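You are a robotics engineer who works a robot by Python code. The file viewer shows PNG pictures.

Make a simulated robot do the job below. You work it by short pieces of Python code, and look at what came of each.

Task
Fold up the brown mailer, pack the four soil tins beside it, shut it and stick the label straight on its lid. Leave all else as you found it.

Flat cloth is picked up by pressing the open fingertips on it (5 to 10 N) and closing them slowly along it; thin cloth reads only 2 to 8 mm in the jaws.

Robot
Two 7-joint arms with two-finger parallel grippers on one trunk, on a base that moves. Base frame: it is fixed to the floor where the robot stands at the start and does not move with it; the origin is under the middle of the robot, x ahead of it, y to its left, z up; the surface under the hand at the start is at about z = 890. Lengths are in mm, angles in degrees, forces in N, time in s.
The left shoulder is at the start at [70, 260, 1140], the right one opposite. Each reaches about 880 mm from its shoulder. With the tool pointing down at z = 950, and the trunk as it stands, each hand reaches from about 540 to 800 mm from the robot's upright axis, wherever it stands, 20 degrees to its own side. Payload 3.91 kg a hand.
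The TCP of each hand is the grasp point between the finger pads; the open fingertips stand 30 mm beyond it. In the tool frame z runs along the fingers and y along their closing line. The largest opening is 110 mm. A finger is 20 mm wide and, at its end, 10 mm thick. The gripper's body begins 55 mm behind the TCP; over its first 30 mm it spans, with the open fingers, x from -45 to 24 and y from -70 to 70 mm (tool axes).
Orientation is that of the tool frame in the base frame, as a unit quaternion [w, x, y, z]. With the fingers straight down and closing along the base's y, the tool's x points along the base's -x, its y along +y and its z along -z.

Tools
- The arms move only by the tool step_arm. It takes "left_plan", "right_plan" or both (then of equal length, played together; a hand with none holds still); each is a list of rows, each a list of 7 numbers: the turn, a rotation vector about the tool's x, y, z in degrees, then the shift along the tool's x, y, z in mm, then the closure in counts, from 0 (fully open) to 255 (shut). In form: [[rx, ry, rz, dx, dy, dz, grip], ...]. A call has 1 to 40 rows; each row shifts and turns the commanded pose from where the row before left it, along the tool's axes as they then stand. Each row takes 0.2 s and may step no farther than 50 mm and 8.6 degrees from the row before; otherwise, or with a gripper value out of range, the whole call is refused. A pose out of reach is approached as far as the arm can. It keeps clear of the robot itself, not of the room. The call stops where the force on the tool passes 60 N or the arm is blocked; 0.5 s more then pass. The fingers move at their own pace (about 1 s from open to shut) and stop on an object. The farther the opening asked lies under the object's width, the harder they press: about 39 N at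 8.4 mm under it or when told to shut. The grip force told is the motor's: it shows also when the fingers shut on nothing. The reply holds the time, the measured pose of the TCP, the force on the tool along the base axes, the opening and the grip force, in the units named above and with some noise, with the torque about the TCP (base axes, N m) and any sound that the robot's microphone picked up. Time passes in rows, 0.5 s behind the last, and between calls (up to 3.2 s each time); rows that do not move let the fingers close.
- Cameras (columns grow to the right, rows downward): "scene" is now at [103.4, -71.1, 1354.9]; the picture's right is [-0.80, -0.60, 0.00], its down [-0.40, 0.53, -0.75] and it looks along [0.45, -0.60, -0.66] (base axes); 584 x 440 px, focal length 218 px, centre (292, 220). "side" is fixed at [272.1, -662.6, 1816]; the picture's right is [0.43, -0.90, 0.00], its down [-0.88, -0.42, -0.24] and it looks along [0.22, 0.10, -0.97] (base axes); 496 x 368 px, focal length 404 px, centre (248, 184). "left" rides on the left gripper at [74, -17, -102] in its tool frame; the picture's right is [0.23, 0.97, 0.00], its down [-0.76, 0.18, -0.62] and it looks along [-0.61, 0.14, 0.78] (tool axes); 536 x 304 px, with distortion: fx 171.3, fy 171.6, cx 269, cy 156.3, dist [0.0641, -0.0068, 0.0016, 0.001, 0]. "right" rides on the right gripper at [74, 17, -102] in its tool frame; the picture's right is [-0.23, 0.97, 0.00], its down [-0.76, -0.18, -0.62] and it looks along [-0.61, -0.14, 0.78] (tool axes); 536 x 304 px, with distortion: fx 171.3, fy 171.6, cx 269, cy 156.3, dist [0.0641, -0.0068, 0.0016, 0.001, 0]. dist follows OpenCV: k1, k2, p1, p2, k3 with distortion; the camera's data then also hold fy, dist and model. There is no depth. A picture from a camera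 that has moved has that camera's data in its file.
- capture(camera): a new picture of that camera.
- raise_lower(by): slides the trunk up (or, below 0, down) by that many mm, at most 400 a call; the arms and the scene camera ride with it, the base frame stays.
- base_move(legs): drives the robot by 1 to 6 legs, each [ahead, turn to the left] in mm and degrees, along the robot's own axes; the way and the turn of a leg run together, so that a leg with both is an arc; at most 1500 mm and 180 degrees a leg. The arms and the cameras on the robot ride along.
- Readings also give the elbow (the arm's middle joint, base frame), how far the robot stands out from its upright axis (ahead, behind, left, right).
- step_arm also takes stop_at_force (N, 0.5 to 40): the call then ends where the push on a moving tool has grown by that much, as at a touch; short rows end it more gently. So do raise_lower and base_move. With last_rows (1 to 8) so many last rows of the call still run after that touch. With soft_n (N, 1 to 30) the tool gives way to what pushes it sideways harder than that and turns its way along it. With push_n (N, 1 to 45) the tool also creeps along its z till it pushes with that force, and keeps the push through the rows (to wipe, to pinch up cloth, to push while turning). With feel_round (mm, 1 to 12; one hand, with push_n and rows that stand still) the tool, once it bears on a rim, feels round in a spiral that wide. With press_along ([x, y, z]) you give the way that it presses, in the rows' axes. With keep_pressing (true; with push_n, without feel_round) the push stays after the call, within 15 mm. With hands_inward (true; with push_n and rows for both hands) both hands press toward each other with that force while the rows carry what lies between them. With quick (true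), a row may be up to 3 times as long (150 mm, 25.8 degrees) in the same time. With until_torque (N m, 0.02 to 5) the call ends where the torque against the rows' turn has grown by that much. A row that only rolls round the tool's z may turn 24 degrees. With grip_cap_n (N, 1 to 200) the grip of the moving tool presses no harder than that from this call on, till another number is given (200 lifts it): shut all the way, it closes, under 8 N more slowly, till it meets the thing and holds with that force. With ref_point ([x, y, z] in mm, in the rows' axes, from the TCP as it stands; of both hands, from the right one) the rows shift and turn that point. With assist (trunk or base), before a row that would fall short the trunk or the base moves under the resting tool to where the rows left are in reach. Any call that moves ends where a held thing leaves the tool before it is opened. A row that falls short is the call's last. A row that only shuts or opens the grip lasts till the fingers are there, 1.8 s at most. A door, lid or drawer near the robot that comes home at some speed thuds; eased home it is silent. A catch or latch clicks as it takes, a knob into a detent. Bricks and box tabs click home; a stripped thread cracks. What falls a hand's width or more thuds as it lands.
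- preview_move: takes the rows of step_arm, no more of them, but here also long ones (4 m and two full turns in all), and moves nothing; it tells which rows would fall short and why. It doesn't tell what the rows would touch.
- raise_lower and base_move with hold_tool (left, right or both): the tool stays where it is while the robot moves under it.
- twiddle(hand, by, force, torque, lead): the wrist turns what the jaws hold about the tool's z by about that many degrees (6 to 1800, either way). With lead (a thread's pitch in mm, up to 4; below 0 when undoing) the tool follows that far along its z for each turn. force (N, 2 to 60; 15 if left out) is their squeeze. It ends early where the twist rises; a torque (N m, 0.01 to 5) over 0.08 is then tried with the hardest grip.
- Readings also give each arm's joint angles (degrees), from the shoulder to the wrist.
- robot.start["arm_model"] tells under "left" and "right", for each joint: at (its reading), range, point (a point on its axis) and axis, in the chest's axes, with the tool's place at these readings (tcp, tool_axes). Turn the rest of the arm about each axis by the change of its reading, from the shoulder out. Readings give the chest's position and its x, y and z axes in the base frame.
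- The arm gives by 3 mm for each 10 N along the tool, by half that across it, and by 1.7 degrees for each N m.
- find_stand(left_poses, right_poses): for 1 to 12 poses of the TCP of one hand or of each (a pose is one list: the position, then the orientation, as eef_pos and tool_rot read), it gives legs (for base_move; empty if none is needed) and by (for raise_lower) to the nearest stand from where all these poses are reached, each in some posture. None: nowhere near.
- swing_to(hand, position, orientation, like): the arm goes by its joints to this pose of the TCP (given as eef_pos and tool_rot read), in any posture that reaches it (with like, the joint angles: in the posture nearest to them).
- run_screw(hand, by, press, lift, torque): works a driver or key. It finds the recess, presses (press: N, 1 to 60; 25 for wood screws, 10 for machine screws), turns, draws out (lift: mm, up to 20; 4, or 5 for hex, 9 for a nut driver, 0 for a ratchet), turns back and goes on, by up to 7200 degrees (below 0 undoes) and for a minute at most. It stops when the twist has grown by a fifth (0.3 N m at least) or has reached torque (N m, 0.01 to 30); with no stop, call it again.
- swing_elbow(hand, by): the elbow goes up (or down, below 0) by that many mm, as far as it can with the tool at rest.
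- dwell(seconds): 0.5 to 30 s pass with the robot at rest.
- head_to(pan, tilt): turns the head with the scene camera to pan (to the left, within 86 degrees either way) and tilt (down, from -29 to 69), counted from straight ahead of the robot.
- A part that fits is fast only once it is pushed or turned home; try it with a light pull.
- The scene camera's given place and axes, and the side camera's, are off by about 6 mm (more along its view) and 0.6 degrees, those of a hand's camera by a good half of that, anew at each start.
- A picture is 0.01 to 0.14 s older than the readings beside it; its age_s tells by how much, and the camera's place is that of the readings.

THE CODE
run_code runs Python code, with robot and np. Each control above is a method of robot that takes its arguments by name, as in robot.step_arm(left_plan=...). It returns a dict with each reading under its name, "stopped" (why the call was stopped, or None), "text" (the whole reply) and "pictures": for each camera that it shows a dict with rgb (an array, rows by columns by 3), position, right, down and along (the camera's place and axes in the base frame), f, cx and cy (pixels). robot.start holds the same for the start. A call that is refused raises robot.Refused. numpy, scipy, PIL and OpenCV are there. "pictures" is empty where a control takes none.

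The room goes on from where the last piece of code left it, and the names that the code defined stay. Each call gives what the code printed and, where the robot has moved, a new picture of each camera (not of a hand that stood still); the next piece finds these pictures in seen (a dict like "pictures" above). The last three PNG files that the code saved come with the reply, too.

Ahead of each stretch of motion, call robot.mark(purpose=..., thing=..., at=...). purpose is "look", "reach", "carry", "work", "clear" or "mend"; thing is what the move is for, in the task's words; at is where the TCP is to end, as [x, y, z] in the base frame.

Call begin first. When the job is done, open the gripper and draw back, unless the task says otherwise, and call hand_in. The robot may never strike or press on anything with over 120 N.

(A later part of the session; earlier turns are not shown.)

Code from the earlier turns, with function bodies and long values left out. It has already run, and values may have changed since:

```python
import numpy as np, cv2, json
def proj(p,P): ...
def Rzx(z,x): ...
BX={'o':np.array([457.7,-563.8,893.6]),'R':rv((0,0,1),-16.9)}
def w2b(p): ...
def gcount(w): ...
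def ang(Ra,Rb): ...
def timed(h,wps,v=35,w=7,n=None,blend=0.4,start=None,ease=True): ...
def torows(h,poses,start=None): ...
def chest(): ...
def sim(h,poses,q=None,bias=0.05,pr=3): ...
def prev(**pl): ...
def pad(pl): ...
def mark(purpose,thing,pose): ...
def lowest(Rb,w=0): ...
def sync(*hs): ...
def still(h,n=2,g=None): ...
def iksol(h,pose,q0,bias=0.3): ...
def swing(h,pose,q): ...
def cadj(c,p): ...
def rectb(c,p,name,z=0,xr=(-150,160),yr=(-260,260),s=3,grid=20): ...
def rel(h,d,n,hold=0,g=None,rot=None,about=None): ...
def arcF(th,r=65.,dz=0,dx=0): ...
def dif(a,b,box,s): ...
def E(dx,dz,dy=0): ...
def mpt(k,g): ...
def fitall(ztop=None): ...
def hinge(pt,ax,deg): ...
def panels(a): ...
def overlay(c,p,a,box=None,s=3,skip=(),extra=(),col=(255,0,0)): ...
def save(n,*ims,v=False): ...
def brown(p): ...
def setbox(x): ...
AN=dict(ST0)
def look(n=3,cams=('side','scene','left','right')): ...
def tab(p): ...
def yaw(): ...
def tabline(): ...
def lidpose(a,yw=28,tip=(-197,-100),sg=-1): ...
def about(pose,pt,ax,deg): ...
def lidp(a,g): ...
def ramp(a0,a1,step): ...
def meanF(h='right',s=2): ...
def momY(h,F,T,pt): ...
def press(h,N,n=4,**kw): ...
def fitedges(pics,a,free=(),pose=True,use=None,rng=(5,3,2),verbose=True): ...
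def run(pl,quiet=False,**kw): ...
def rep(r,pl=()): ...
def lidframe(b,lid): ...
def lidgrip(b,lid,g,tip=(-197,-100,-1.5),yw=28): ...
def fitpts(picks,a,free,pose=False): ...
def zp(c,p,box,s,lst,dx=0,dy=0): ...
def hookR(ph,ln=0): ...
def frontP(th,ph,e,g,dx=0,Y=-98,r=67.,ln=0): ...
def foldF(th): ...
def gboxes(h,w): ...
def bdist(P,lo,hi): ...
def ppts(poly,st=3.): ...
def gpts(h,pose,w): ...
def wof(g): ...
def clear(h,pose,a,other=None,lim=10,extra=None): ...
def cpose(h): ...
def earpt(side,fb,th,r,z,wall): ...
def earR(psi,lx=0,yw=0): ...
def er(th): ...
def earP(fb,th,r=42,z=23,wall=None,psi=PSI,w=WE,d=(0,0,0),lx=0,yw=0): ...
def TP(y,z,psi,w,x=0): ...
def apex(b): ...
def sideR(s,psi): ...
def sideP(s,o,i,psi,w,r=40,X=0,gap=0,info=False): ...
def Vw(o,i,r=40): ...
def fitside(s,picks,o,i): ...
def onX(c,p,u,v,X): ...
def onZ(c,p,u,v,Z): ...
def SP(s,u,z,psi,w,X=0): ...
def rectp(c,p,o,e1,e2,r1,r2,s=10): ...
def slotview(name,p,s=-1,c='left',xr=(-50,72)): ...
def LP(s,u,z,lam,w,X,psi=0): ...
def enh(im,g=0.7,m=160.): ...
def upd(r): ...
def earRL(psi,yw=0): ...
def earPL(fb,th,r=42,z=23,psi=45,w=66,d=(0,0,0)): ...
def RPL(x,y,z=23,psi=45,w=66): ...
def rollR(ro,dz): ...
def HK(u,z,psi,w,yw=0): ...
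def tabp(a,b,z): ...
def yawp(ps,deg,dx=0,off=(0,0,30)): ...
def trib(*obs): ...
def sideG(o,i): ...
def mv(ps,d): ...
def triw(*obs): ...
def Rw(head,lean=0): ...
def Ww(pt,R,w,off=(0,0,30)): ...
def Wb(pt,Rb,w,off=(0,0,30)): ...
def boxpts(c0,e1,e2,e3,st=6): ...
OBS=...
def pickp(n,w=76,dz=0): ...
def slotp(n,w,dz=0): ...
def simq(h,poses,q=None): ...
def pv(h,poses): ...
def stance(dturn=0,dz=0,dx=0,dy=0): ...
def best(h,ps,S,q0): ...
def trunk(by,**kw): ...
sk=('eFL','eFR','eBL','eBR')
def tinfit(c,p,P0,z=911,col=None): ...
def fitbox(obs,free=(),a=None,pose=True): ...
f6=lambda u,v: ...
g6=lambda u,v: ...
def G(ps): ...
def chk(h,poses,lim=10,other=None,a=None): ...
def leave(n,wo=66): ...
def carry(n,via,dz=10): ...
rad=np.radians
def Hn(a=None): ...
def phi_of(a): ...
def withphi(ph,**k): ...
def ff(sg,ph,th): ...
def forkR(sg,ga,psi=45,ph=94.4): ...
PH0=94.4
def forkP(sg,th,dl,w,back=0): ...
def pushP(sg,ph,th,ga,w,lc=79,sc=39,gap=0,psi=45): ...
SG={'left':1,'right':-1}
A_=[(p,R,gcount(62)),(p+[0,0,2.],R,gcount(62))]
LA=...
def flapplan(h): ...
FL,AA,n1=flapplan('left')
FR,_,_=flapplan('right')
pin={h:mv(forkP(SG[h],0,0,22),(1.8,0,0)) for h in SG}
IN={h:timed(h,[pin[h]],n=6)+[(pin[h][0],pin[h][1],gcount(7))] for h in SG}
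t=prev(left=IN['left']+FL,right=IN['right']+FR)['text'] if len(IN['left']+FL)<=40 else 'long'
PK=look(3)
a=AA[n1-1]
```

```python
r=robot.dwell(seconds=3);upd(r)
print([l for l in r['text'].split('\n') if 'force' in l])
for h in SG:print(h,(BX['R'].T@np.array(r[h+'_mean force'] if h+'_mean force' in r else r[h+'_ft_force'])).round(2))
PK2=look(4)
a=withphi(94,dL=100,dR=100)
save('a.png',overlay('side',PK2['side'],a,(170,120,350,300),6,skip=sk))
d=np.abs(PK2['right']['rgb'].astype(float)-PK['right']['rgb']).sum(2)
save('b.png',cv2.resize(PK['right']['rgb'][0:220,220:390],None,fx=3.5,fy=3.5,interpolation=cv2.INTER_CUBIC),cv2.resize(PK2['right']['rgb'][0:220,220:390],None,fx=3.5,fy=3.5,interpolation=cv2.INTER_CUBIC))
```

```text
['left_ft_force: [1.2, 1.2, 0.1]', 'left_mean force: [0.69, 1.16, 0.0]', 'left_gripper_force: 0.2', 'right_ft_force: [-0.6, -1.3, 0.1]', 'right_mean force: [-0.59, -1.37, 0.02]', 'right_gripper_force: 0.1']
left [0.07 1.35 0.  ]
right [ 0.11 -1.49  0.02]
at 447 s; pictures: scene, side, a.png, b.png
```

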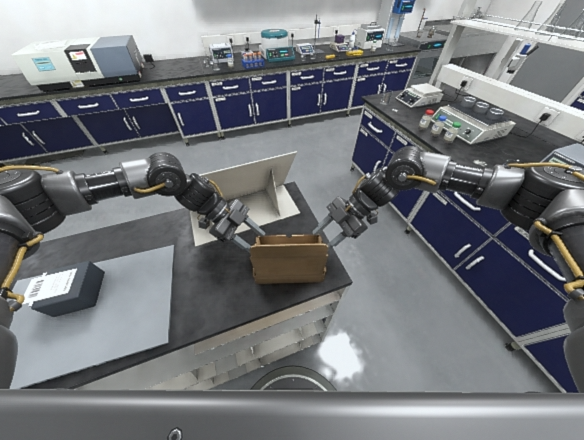

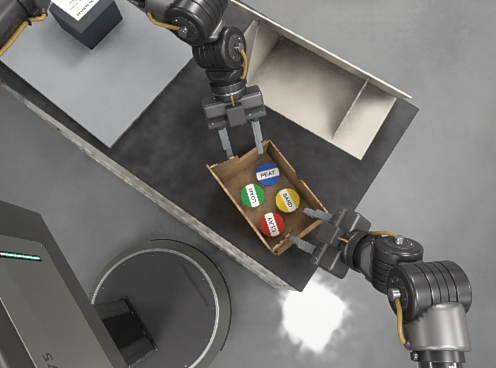

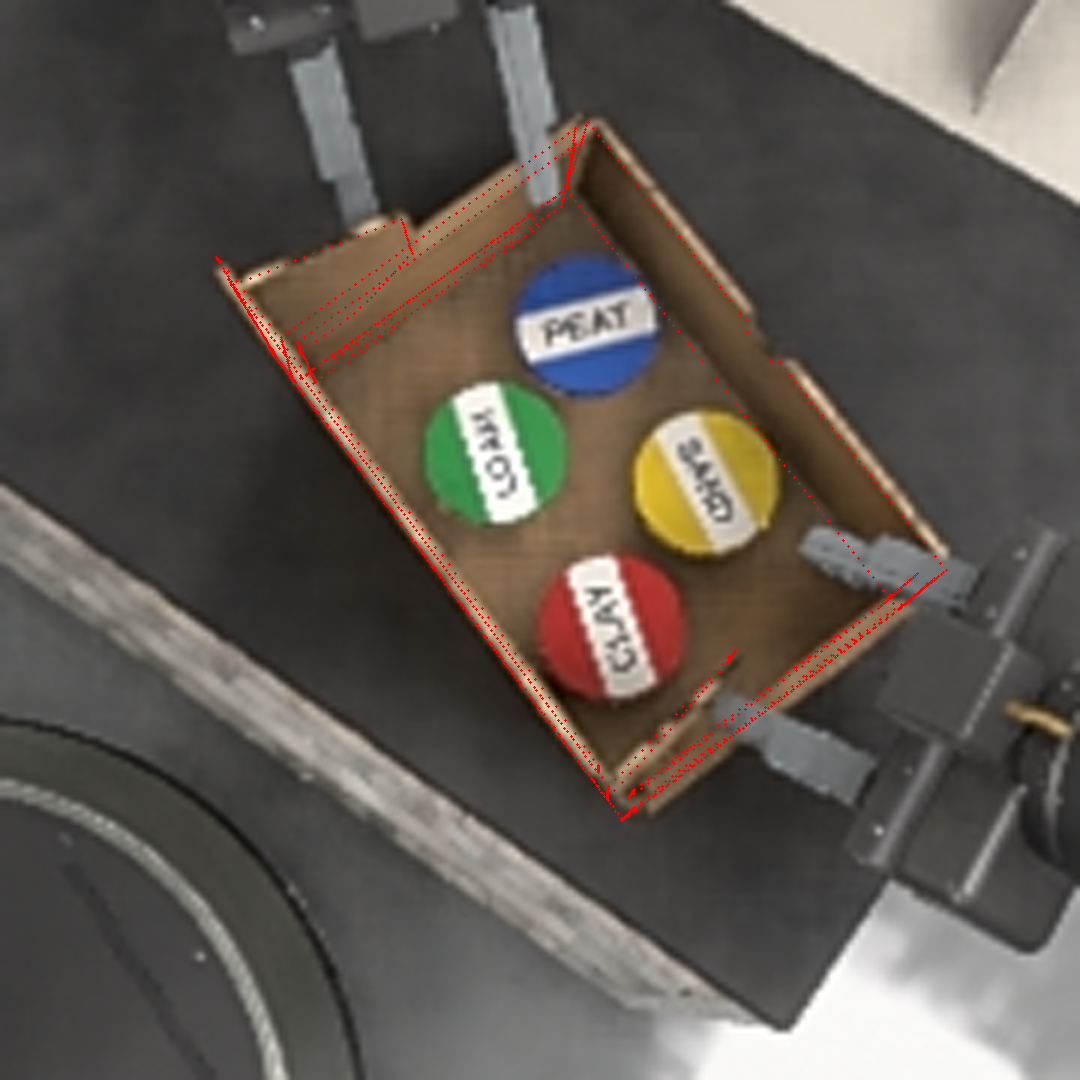

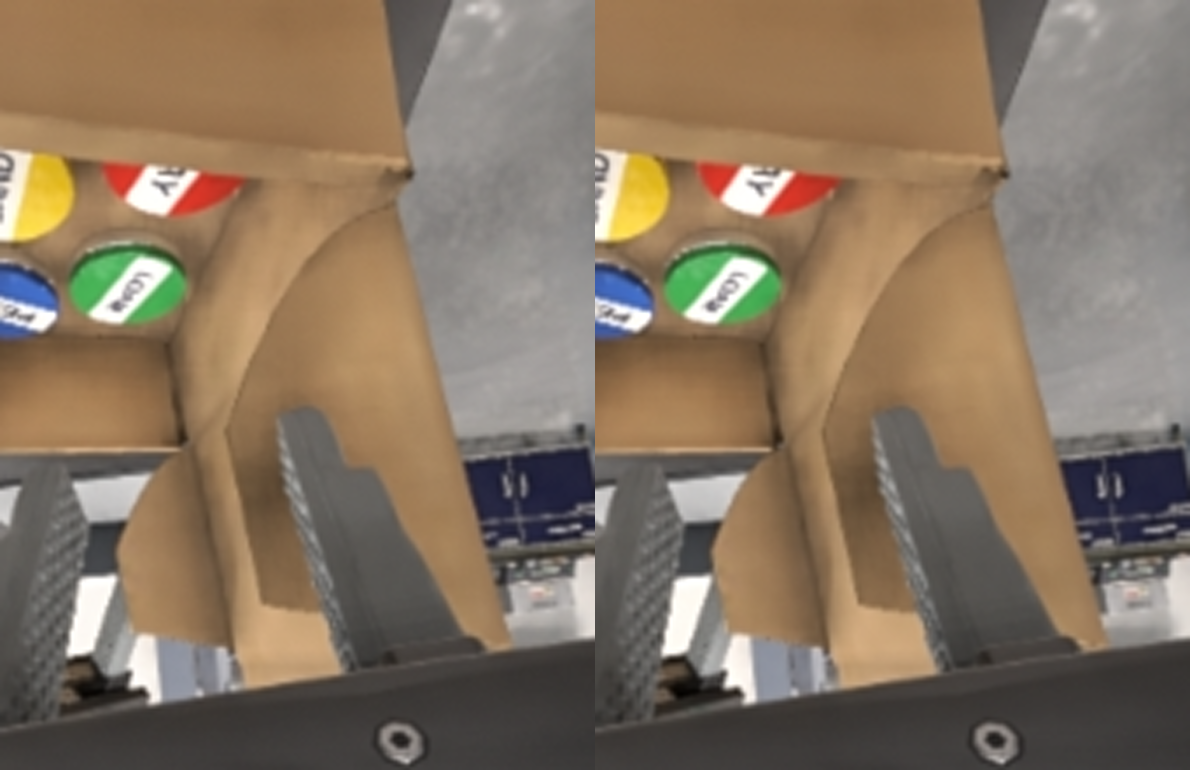

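```python
p=PK2['side'];f6=lambda u,v:('side',p,170+u/6,120+v/6)
save('a.png',overlay('side',p,None,(170,120,350,300),6))
def tinb(p,P0):
    "centre of a packed tin from its coloured/white top against the brown floor"
    q=cadj('side',p);s=3;R=36;X,Y=np.meshgrid(np.arange(-R,R,1/s),np.arange(-R,R,1/s))
    uv=proj(q,BX['o']+np.c_[P0[0]+X.ravel(),P0[1]+Y.ravel(),np.full(X.size,12.5)]@BX['R'].T).reshape(X.shape+(2,)).astype(np.float32)
    return cv2.remap(p['rgb'],uv[...,0]-.5,uv[...,1]-.5,cv2.INTER_CUBIC)
gl=lambda u,v:('left',PK['left'],150+u/4.5,v/4.5);gr=lambda u,v:('right',PK['right'],140+u/4.5,v/4.5)
obs=[f6(583,115)+((67.7,110.5,69),),f6(652,812)+((-67.7,-110.5,69),),f6(598,121)+(lambda P:P['f'][1]+[1.5,0,0],),f6(948,556)+(lambda P:P['f'][7]+[1.5,0,0],),
 gl(247,212)+((-67.7,110.5,69),),gl(1012,120)+((67.7,110.5,69),),gr(886,210)+((-67.7,-110.5,69),),gr(64,108)+((67.7,-110.5,69),)]
x,a=fitbox(obs,('f',))
setbox(x);AN.update(a)
a=withphi(95,dL=100,dR=100)
save('a.png',overlay('side',PK2['side'],a,(170,120,350,300),6,skip=sk))
save('b.png',overlay('left',PK2['left'],a,(150,0,400,220),4.5,skip=sk))
save('c.png',overlay('right',PK2['right'],a,(140,0,390,220),4.5,skip=sk))
```

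```text
pose [ 465.35 -631.26  -26.99] was [ 461.   -629.15  -27.58] {'f': 86.5} res [-1.4 -0.3  0.8 -0.4 -1.  -0.7  1.1  0.8  1.6 -2.  -0.5 -3.9 -0.2 -3.2
  1.8 -2.8]
at 447 s; pictures: a.png, b.png, c.png
```

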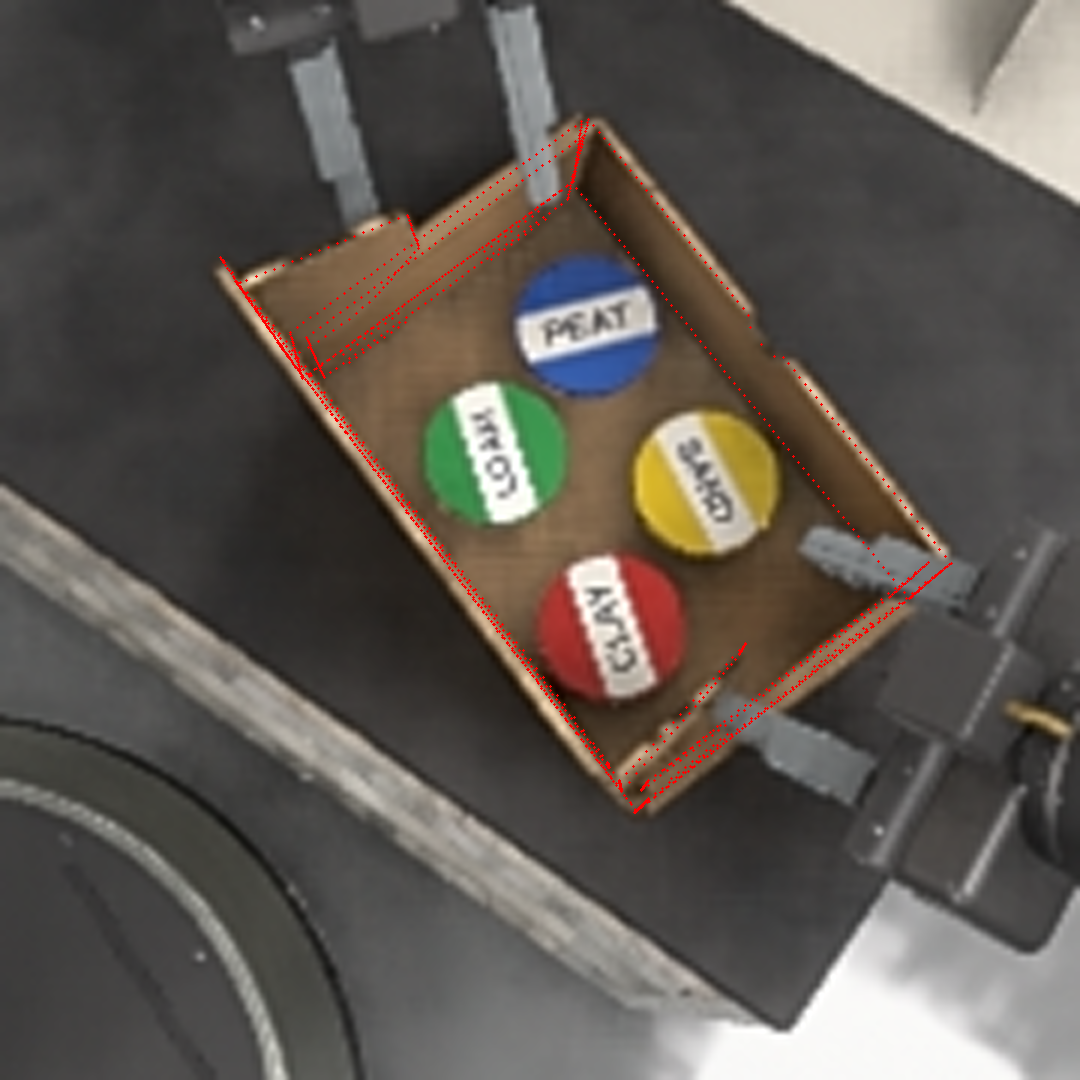

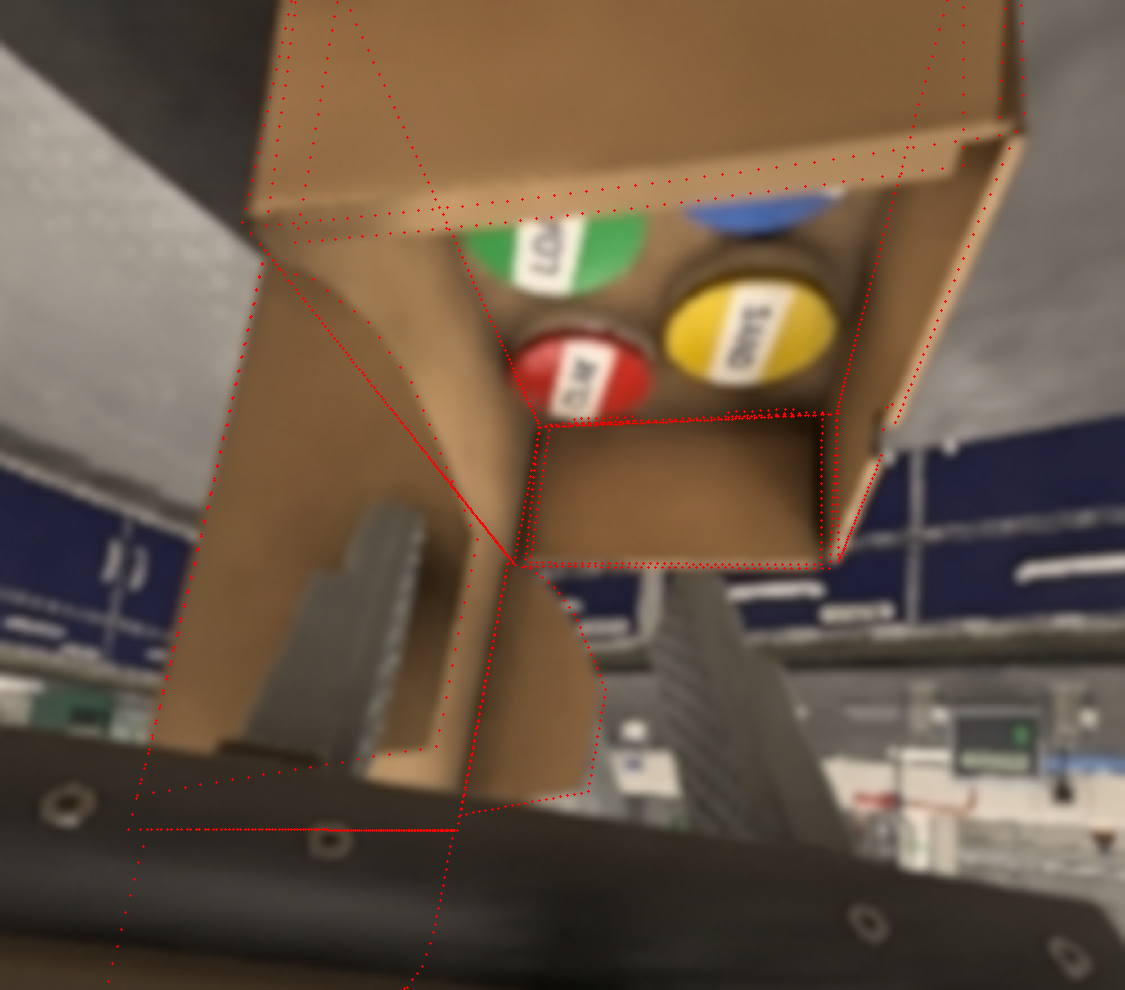

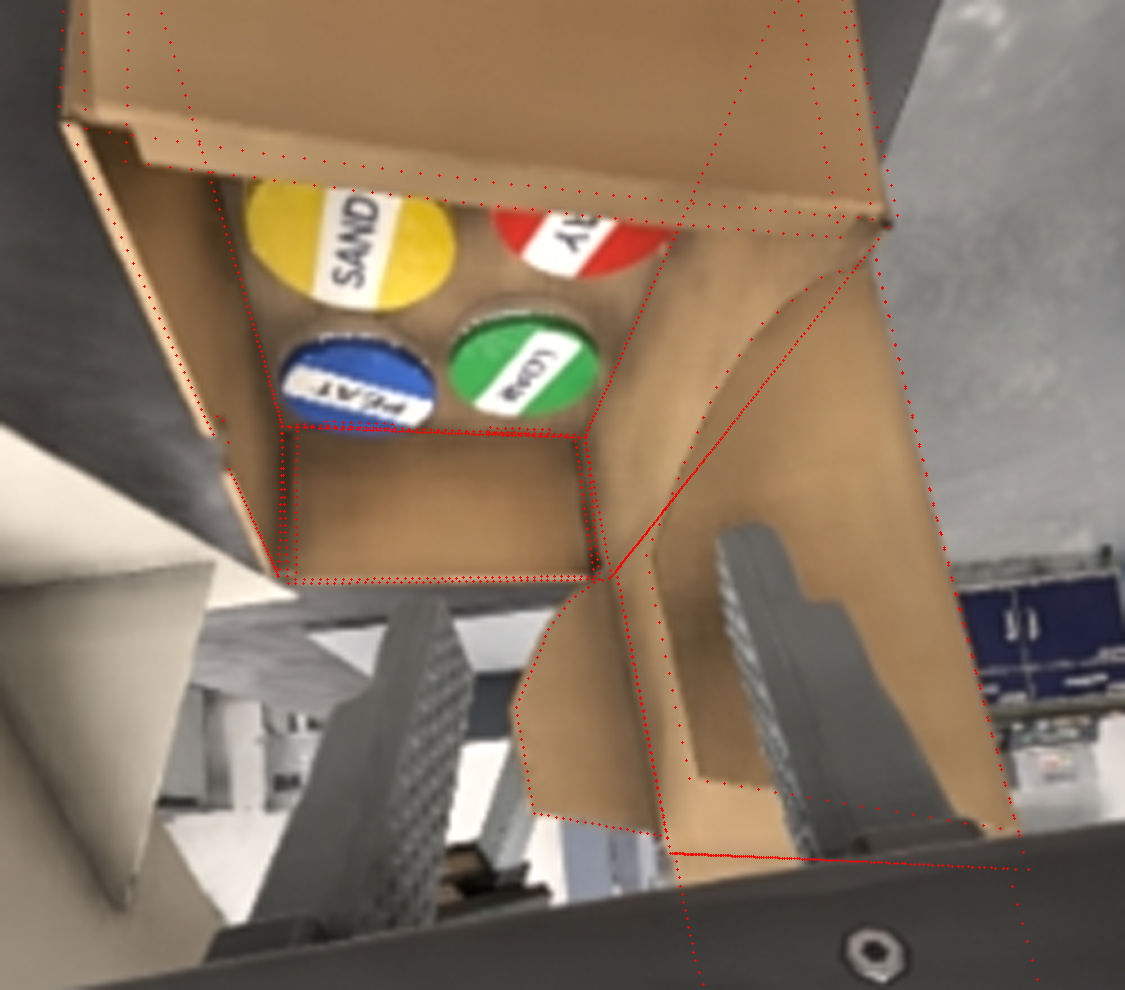

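```python
def vP(sg,ph,n,Y,ga,w,lc=92,psi=45):
    "front finger's tip corner at (lc,n,Y) in the lid's frame"
    o,u,d,m=ff(sg,ph,90);R=forkR(sg,ga,psi,ph);yf=np.sign(R[:,1]@ff(sg,ph,ga)[3])
    return Wb(Hn()+lc*u+n*d+np.array([0,sg*Y,0]),R,w,(-8,yf*w/2,29))
def nY(th,s,gap=0): return s*np.sin(rad(th))-(3+gap)*np.cos(rad(th)),98+s*np.cos(rad(th))+(3+gap)*np.sin(rad(th))
nE,YE=nY(100,41);WV=(nE+2)/np.cos(rad(20));print(nE,YE,WV)
def vplan(h):
    sg=SG[h];p0=cpose(h);F=[];A=[]
    loop=timed(h,[vP(sg,95,88,108,18,50,82),vP(sg,95,70,140,3,48,87),vP(sg,95,46,147,-12,WV,90),vP(sg,95,*nY(50,42,7),-20,WV)],n=11,blend=0.45)
    F+=loop;A+=[withphi(95,dL=t,dR=t) for t in(96,88,75,62,58,58,58,58,58,58,58)]
    for th,gap in[(55,2),(64,0),(74,0),(84,0),(93,0),(99,0),(100,0)]:
        F.append(vP(sg,95,*nY(th,41,gap),-20,WV));A.append(withphi(95,dL=max(th,58),dR=max(th,58)))
    n1=len(F)
    for ph in(93.5,90,86,82,78,74,70,66,62,58,54,50,46,43,42):
        F.append(vP(sg,ph,nE,YE,-20,WV));A.append(withphi(ph,dL=100,dR=100))
    return F,A,n1
VL,VA,n1=vplan('left');VR,_,_=vplan('right')
for i,(l,r_,a) in enumerate(zip(VL,VR,VA)):
    print(i,round(phi_of(a)),a['dL'],w2b(l[0]+30*l[1][:,2]).round(),clear('left',l,a,r_,10,OBS),clear('right',r_,a,None,4,OBS))
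qv=sim('left',VL,pr=6);qr=sim('right',VR,pr=6)
prev(left=VL,right=VR)
def tuckP(sg,ph,th,w,t=33,Yt=76,tilt=0,back=0):
    E=Hn()+128*np.array([np.cos(rad(ph)),0,np.sin(rad(ph))]);e=np.array([np.cos(rad(ph-th)),0,np.sin(rad(ph-th))])
    z=np.array([0,-sg,0.])*np.cos(rad(tilt))+e*np.sin(rad(tilt))
    return Wb(E+t*e+[0,sg*Yt,0],Rzx(z,-e),w,(0,0,30+back))
for h,q0 in(('left',qv),('right',qr)):
  for tilt in(0,15):
    ps=timed(h,[tuckP(SG[h],42,0,20,tilt=tilt,back=40)],start=(VL if h=='left' else VR)[-1])+[tuckP(SG[h],42-18*max(0,(th-40)/55),th,3,tilt=tilt) for th in np.linspace(0,95,16)]
    print(h,tilt);sim(h,ps,q0,pr=8)
```

```text
40.898062406501325 93.8348479746925 45.65116449528325
0 95 96 [ -8.  95. 141.] ['dL/f- 6'] []
1 95 88 [-13. 111. 146.] [] []
2 95 75 [-20. 125. 150.] [] []
3 95 62 [-26. 135. 151.] [] []
4 95 58 [-33. 141. 152.] [] []
5 95 58 [-40. 145. 152.] [] []
6 95 58 [-48. 147. 153.] [] []
7 95 58 [-56. 146. 153.] [] []
8 95 58 [-67. 140. 153.] [] []
9 95 58 [-75. 133. 153.] [] []
10 95 58 [-79. 130. 154.] [] []
11 95 58 [-74. 122. 154.] ['dL/f+ 4'] ['dR/f- 4']
12 95 64 [-69. 116. 154.] ['lid/f- 8', 'dL/f+ 1'] ['dR/f- 1']
13 95 74 [-66. 109. 155.] ['lid/f- 5', 'dL/f+ 1'] ['dR/f- 1']
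14 95 84 [-64. 102. 155.] ['lid/f- 3', 'dL/f+ 1'] ['lid/f+ 3', 'dR/f- 1']
15 95 93 [-64.  96. 155.] ['lid/f- 3', 'dL/f+ 2'] ['lid/f+ 2', 'dR/f- 2']
16 95 99 [-64.  91. 155.] ['lid/f- 3', 'dL/f+ 2'] ['lid/f+ 3', 'dR/f- 2']
17 95 100 [-64.  91. 155.] ['lid/f- 3', 'dL/f+ 2'] ['lid/f+ 3', 'dR/f- 2']
18 94 100 [-62.  91. 155.] ['lid/f- 3', 'dL/f+ 2'] ['lid/f+ 3', 'dR/f- 2']
19 90 100 [-56.  91. 154.] ['lid/f- 3', 'dL/f+ 2'] ['lid/f+ 2', 'dR/f- 2']
20 86 100 [-50.  91. 152.] ['lid/f- 3', 'dL/f+ 2'] ['lid/f+ 2', 'dR/f- 2']
21 82 100 [-45.  91. 150.] ['lid/f- 3', 'dL/f+ 2'] ['lid/f+ 2', 'dR/f- 2']
22 78 100 [-39.  91. 148.] ['lid/f- 3', 'dL/f+ 2'] ['lid/f+ 2', 'dR/f- 2']
23 74 100 [-33.  91. 145.] ['lid/f- 3', 'dL/f+ 2'] ['lid/f+ 2', 'dR/f- 2']
24 70 100 [-28.  91. 142.] ['lid/f- 3', 'dL/f+ 2'] ['lid/f+ 2', 'dR/f- 2']
25 66 100 [-23.  91. 139.] ['lid/f- 2', 'dL/f+ 2'] ['lid/f+ 2', 'dR/f- 2']
26 62 100 [-18.  91. 135.] ['lid/f- 2', 'dL/f+ 2'] ['lid/f+ 2', 'dR/f- 2']
27 58 100 [-14.  91. 131.] ['lid/f- 2', 'dL/f+ 2'] ['lid/f+ 2', 'dR/f- 2']
28 54 100 [ -9.  91. 127.] ['lid/f- 2', 'dL/f+ 2'] ['lid/f+ 2', 'dR/f- 2']
29 50 100 [ -5.  91. 122.] ['lid/f- 2', 'dL/f+ 2'] ['lid/f+ 2', 'dR/f- 2']
30 46 100 [ -2.  91. 117.] ['lid/f- 2', 'dL/f+ 2'] ['lid/f+ 2', 'dR/f- 2']
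31 43 100 [  1.  91. 113.] ['lid/f- 2', 'dL/f+ 2'] ['lid/f+ 2', 'dR/f- 2']
32 42 100 [  1.  91. 112.] ['lid/f- 2', 'dL/f+ 2'] ['lid/f+ 2', 'dR/f- 2']
0 [ 80  40 -94 100 -50  22  42] err 0.0 marg 34 elbow [-98. 472. 408.] wr [ 30. 280. 366.]
6 [ 70  59 -87 126 -40  -3  63] err 0.0 marg 18 elbow [-188.  564.  389.] wr [-81. 358. 360.]
12 [ 64  56 -84 137 -38 -27  79] err 0.0 marg 7 elbow [-182.  551.  363.] wr [-126.  324.  350.]
18 [ 65  51 -83 135 -42 -28  84] err 0.0 marg 9 elbow [-158.  527.  355.] wr [-111.  297.  353.]
24 [ 71  45 -82 115 -51   1  95] err 0.0 marg 29 elbow [-126.  499.  372.] wr [-26. 288. 365.]
30 [ 73  36 -87  88 -59  28  95] err 0.0 marg 25 elbow [-90. 445. 371.] wr [ 63. 272. 335.]
32 [ 74  34 -89  83 -60  33  94] err 0.0 marg 24 elbow [-83. 433. 372.] wr [ 77. 268. 327.]
0 [ 80  34 -93  95 -53  24  38] err 0.0 marg 31 elbow [-123. -457.  404.] wr [  24. -278.  368.]
6 [ 71  53 -85 120 -44   1  61] err 0.0 marg 24 elbow [-215. -550.  381.] wr [ -87. -356.  361.]
12 [ 65  51 -82 132 -41 -21  76] err 0.0 marg 12 elbow [-216. -542.  356.] wr [-133. -324.  351.]
18 [ 65  46 -81 130 -44 -22  80] err 0.0 marg 14 elbow [-192. -520.  349.] wr [-119. -298.  354.]
24 [ 72  39 -82 109 -54   5  91] err 0.0 marg 30 elbow [-152. -485.  369.] wr [ -30. -286.  367.]
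30 [ 76  28 -90  80 -62  32  89] err 0.0 marg 22 elbow [-109. -422.  377.] wr [  61. -266.  338.]
32 [ 77  26 -93  75 -62  38  89] err 0.0 marg 22 elbow [-101. -407.  380.] wr [  75. -261.  329.]
every row is in reach
left 0
0 [ 73  35 -89  84 -58  33  94] err 0.0 marg 26 elbow [-87. 439. 369.] wr [ 74. 275. 324.]
8 [ 46  46 -65  86 -27  47  93] err 0.0 marg 57 elbow [-185.  507.  277.] wr [  8. 387. 222.]
16 [ 42  38 -55  80 -37  44 122] err 0.0 marg 47 elbow [-179.  465.  239.] wr [ 22. 352. 199.]
24 [ 38  27 -40  60 -65  42 161] err 0.0 marg 11 elbow [-173.  406.  203.] wr [ 48. 354. 146.]
25 [ 37  25 -37  57 -69  41 166] err 0.0 marg 6 elbow [-173.  398.  199.] wr [ 49. 355. 139.]
left 15
0 [ 73  35 -88  84 -58  33  94] err 0.0 marg 26 elbow [-88. 440. 368.] wr [ 73. 276. 323.]
8 [ 36  47 -60  91 -14  41  96] err 0.0 marg 53 elbow [-223.  513.  244.] wr [-40. 383. 178.]
16 [ 30  41 -50  94 -19  29 123] err 0.0 marg 49 elbow [-232.  485.  210.] wr [-45. 349. 174.]
24 [ 30  32 -34  84 -53  19 171] err 0.0 marg 1 elbow [-214.  442.  191.] wr [  2. 353. 186.]
25 [ 30  28 -27  80 -64  16 172] err 9.2 marg 0 elbow [-211.  421.  180.] wr [ 13. 355. 182.]
26 [ 29  23 -18  74 -75  11 172] err 18.2 marg 0 elbow [-206.  394.  170.] wr [ 25. 358. 175.]
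right 0
0 [ 76  27 -93  75 -61  38  89] err 0.0 marg 23 elbow [-104. -413.  378.] wr [  72. -268.  327.]
8 [ 52  39 -67  78 -34  51  88] err 0.0 marg 50 elbow [-197. -482.  278.] wr [   9. -383.  227.]
16 [ 47  31 -58  72 -44  47 117] err 0.0 marg 40 elbow [-188. -438.  245.] wr [  25. -349.  205.]
24 [ 47  20 -51  46 -69  49 154] err 0.0 marg 15 elbow [-165. -377.  230.] wr [  54. -347.  154.]
25 [ 47  19 -50  43 -72  49 159] err 0.0 marg 12 elbow [-162. -370.  230.] wr [  56. -347.  147.]
right 15
0 [ 76  27 -92  76 -60  38  89] err 0.0 marg 24 elbow [-105. -415.  377.] wr [  71. -269.  326.]
8 [ 41  40 -61  85 -23  45  92] err 0.0 marg 59 elbow [-240. -488.  240.] wr [ -40. -380.  183.]
16 [ 34  34 -50  87 -28  32 119] err 0.0 marg 53 elbow [-249. -458.  204.] wr [ -45. -347.  178.]
24 [ 36  26 -37  75 -60  21 166] err 0.0 marg 6 elbow [-221. -416.  197.] wr [   4. -351.  188.]
26 [ 37  21 -29  67 -73  17 172] err 7.3 marg 0 elbow [-207. -390.  194.] wr [  24. -354.  182.]
at 447 s; pictures: scene, side
```

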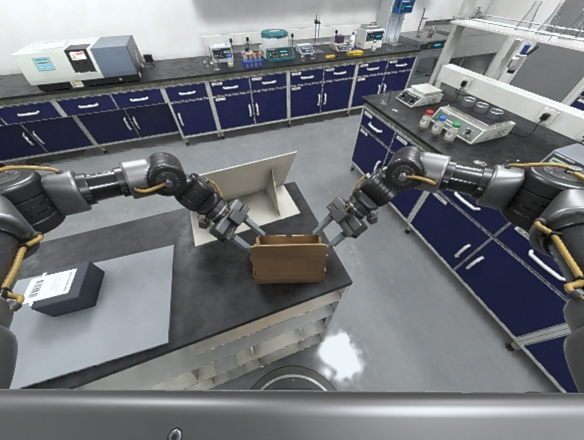

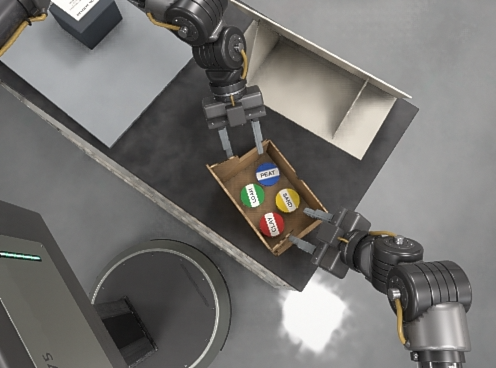

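```python
mark('work','dust flaps and lid of the mailer',VL[n1-1])
r=run({'left':VL[:n1],'right':VR[:n1]});PK=look(3);a=VA[n1-1]
save('a.png',overlay('side',PK['side'],a,(170,120,350,300),6,skip=sk))
save('b.png',overlay('left',PK['left'],a,(170,0,420,220),4.5,skip=sk))
save('c.png',overlay('right',PK['right'],a,(120,0,370,220),4.5,skip=sk))
```

```text
t=450.8 stop=None []
  left tip [-63.8  91.6 153.8] F [0.2 1.1 0.8] T [0.03 0.03 0.08] w 45.9 g 0.6 q [ 70  51 -91 135 -36 -29  82] elb [-152.  529.  374.]  err [ 0.3  0.9 -0.9] 0.3deg
  right tip [-64.5 -91.  156.6] F [-0.8 -1.7  0.2] T [-0.01  0.03 -0.04] w 45.9 g 0.7 q [ 69  47 -87 131 -40 -24  79] elb [-195. -521.  363.]  err [-0.7 -0.2  1.9] 0.4deg
at 451 s; pictures: scene, right, left, side, a.png, b.png, c.png
```

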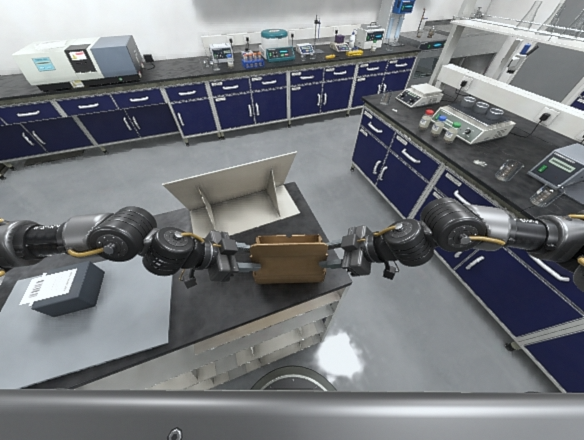

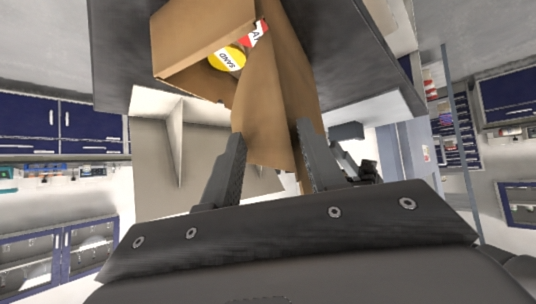

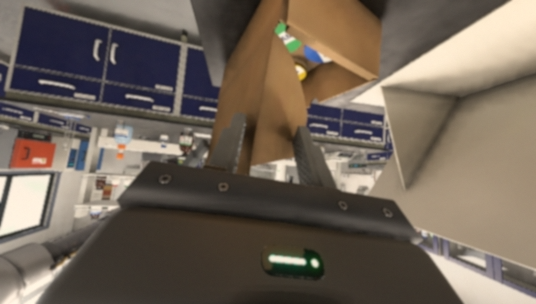

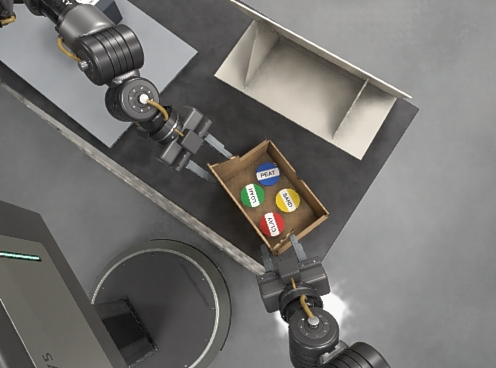

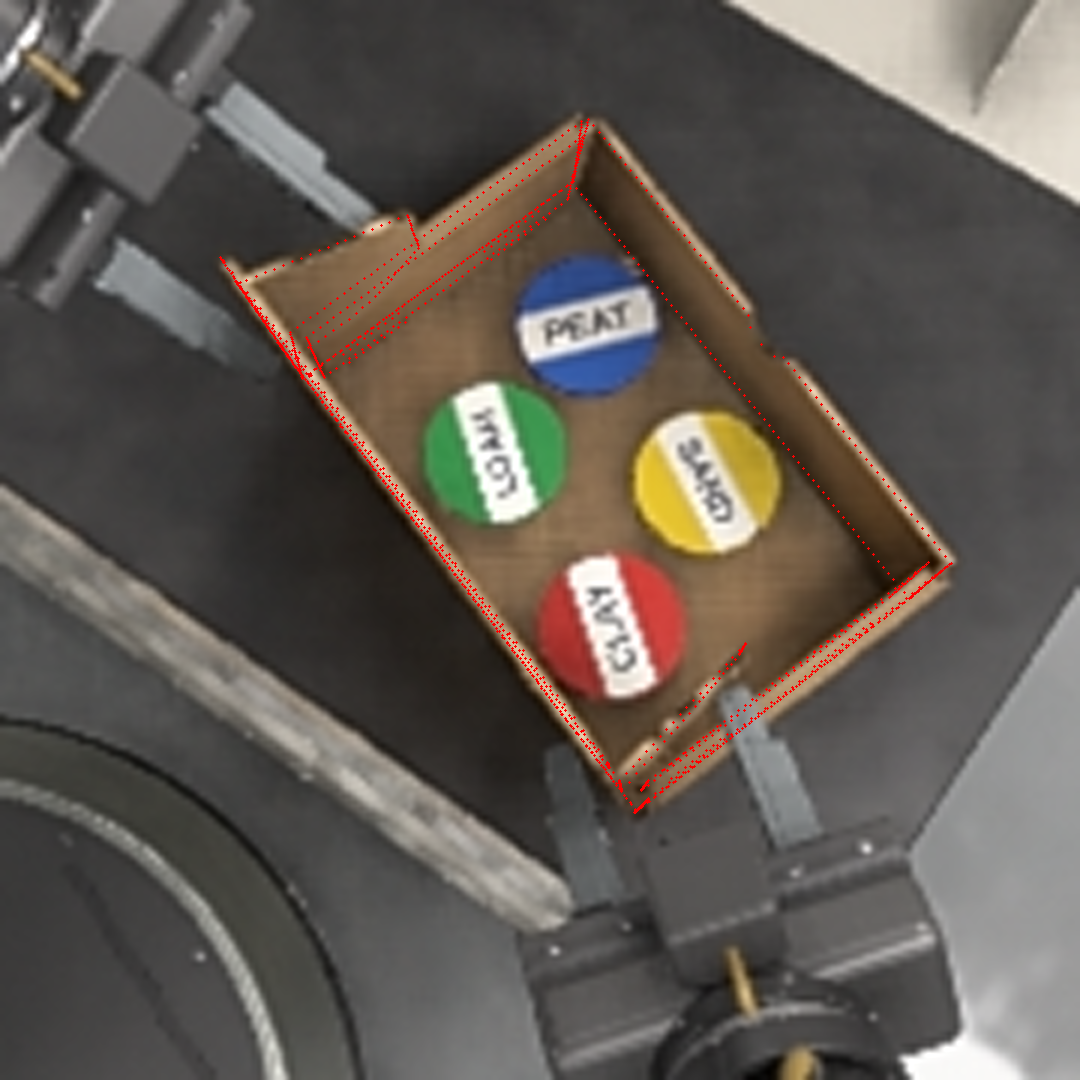

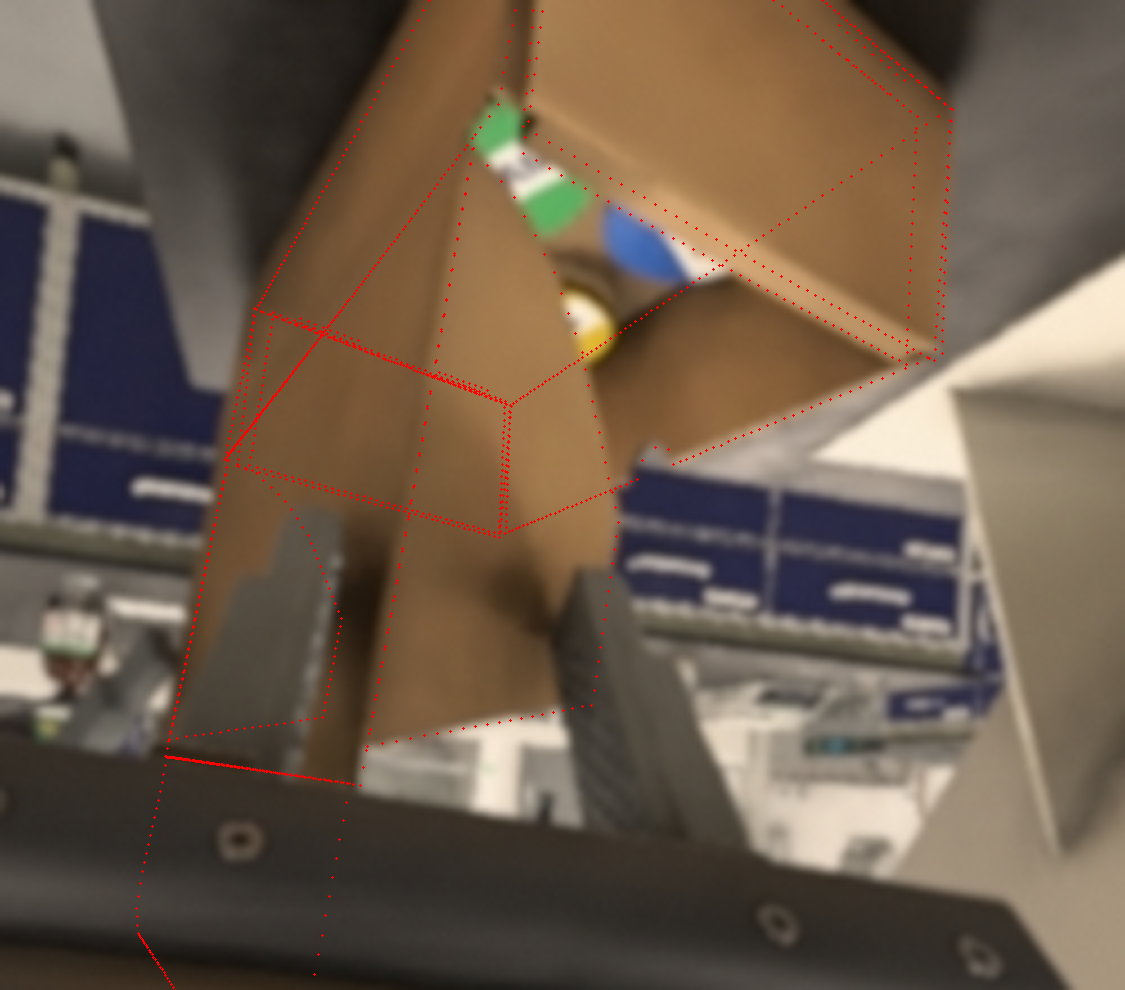

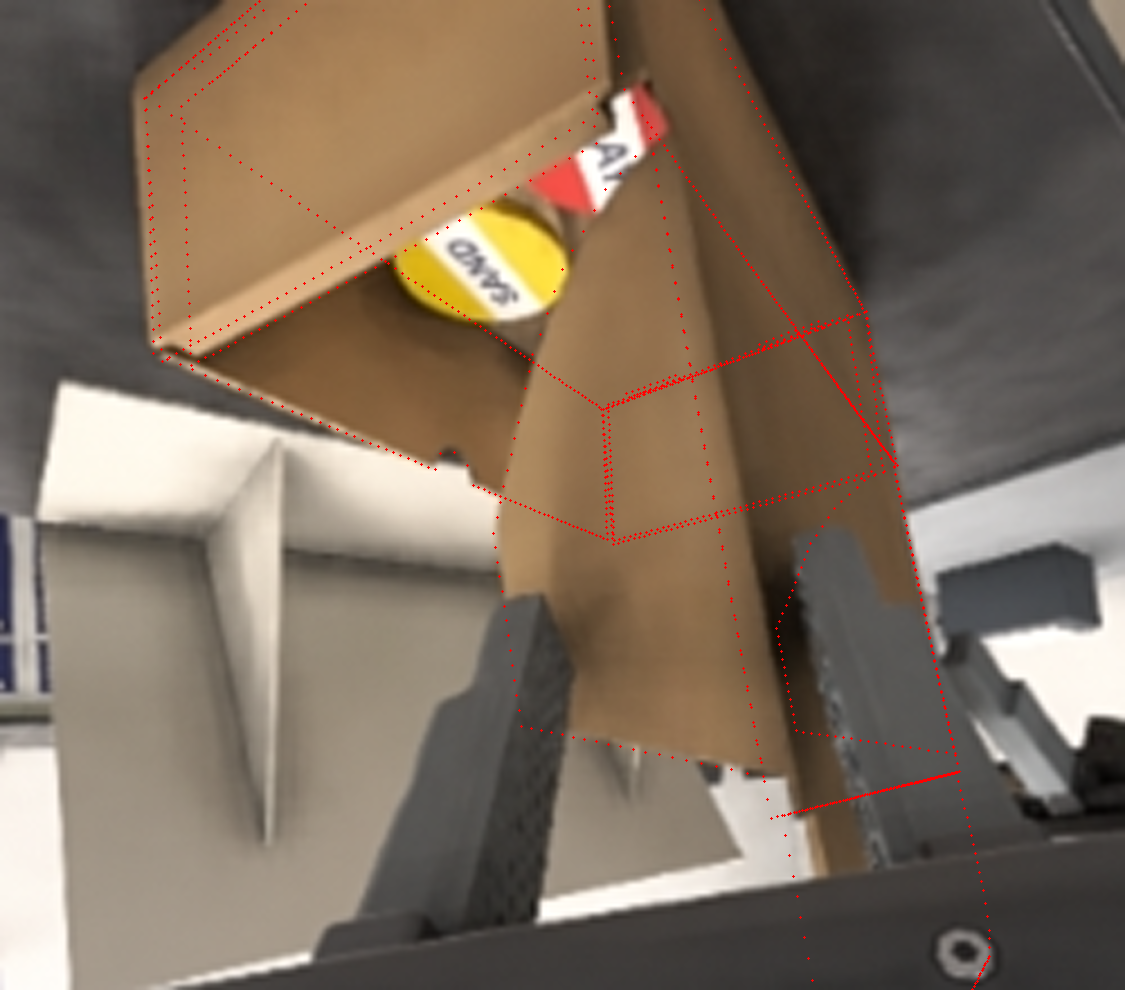

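```python
mark('work','lid of the mailer',VL[-1])
k=n1+8
r=run({'left':VL[n1:k]+[VL[k-1]]*2,'right':VR[n1:k]+[VR[k-1]]*2});PK=look(3);a=VA[k-1];print(phi_of(a))
for h in SG:print(h,(BX['R'].T@np.array(r[h+'_mean force'])).round(2))
save('a.png',overlay('side',PK['side'],a,(170,120,350,300),6,skip=sk))
save('b.png',overlay('left',PK['left'],a,(170,0,420,220),4.5,skip=sk))
save('c.png',overlay('right',PK['right'],a,(120,0,370,220),4.5,skip=sk))
```

```text
t=453.1 stop=None []
  left tip [-24.3  90.2 139.6] F [0.7 2.3 0.7] T [ 0.    0.04 -0.02] w 45.8 g 1.0 q [ 76  44 -90 111 -47   7  97] elb [-115.  490.  394.]  err [-1.2 -0.4  0.6] 0.2deg
  right tip [-25.5 -90.3 140.5] F [-0.4 -1.8  0.5] T [-0.02 -0.    0.01] w 45.9 g 0.8 q [ 75  38 -87 106 -52  10  92] elb [-143. -478.  382.]  err [-2.3  0.5  1.6] 0.3deg
66.0
left [-0.65  1.77  0.95]
right [-0.15 -1.87  0.17]
at 453 s; pictures: scene, right, left, side, a.png, b.png, c.png
```

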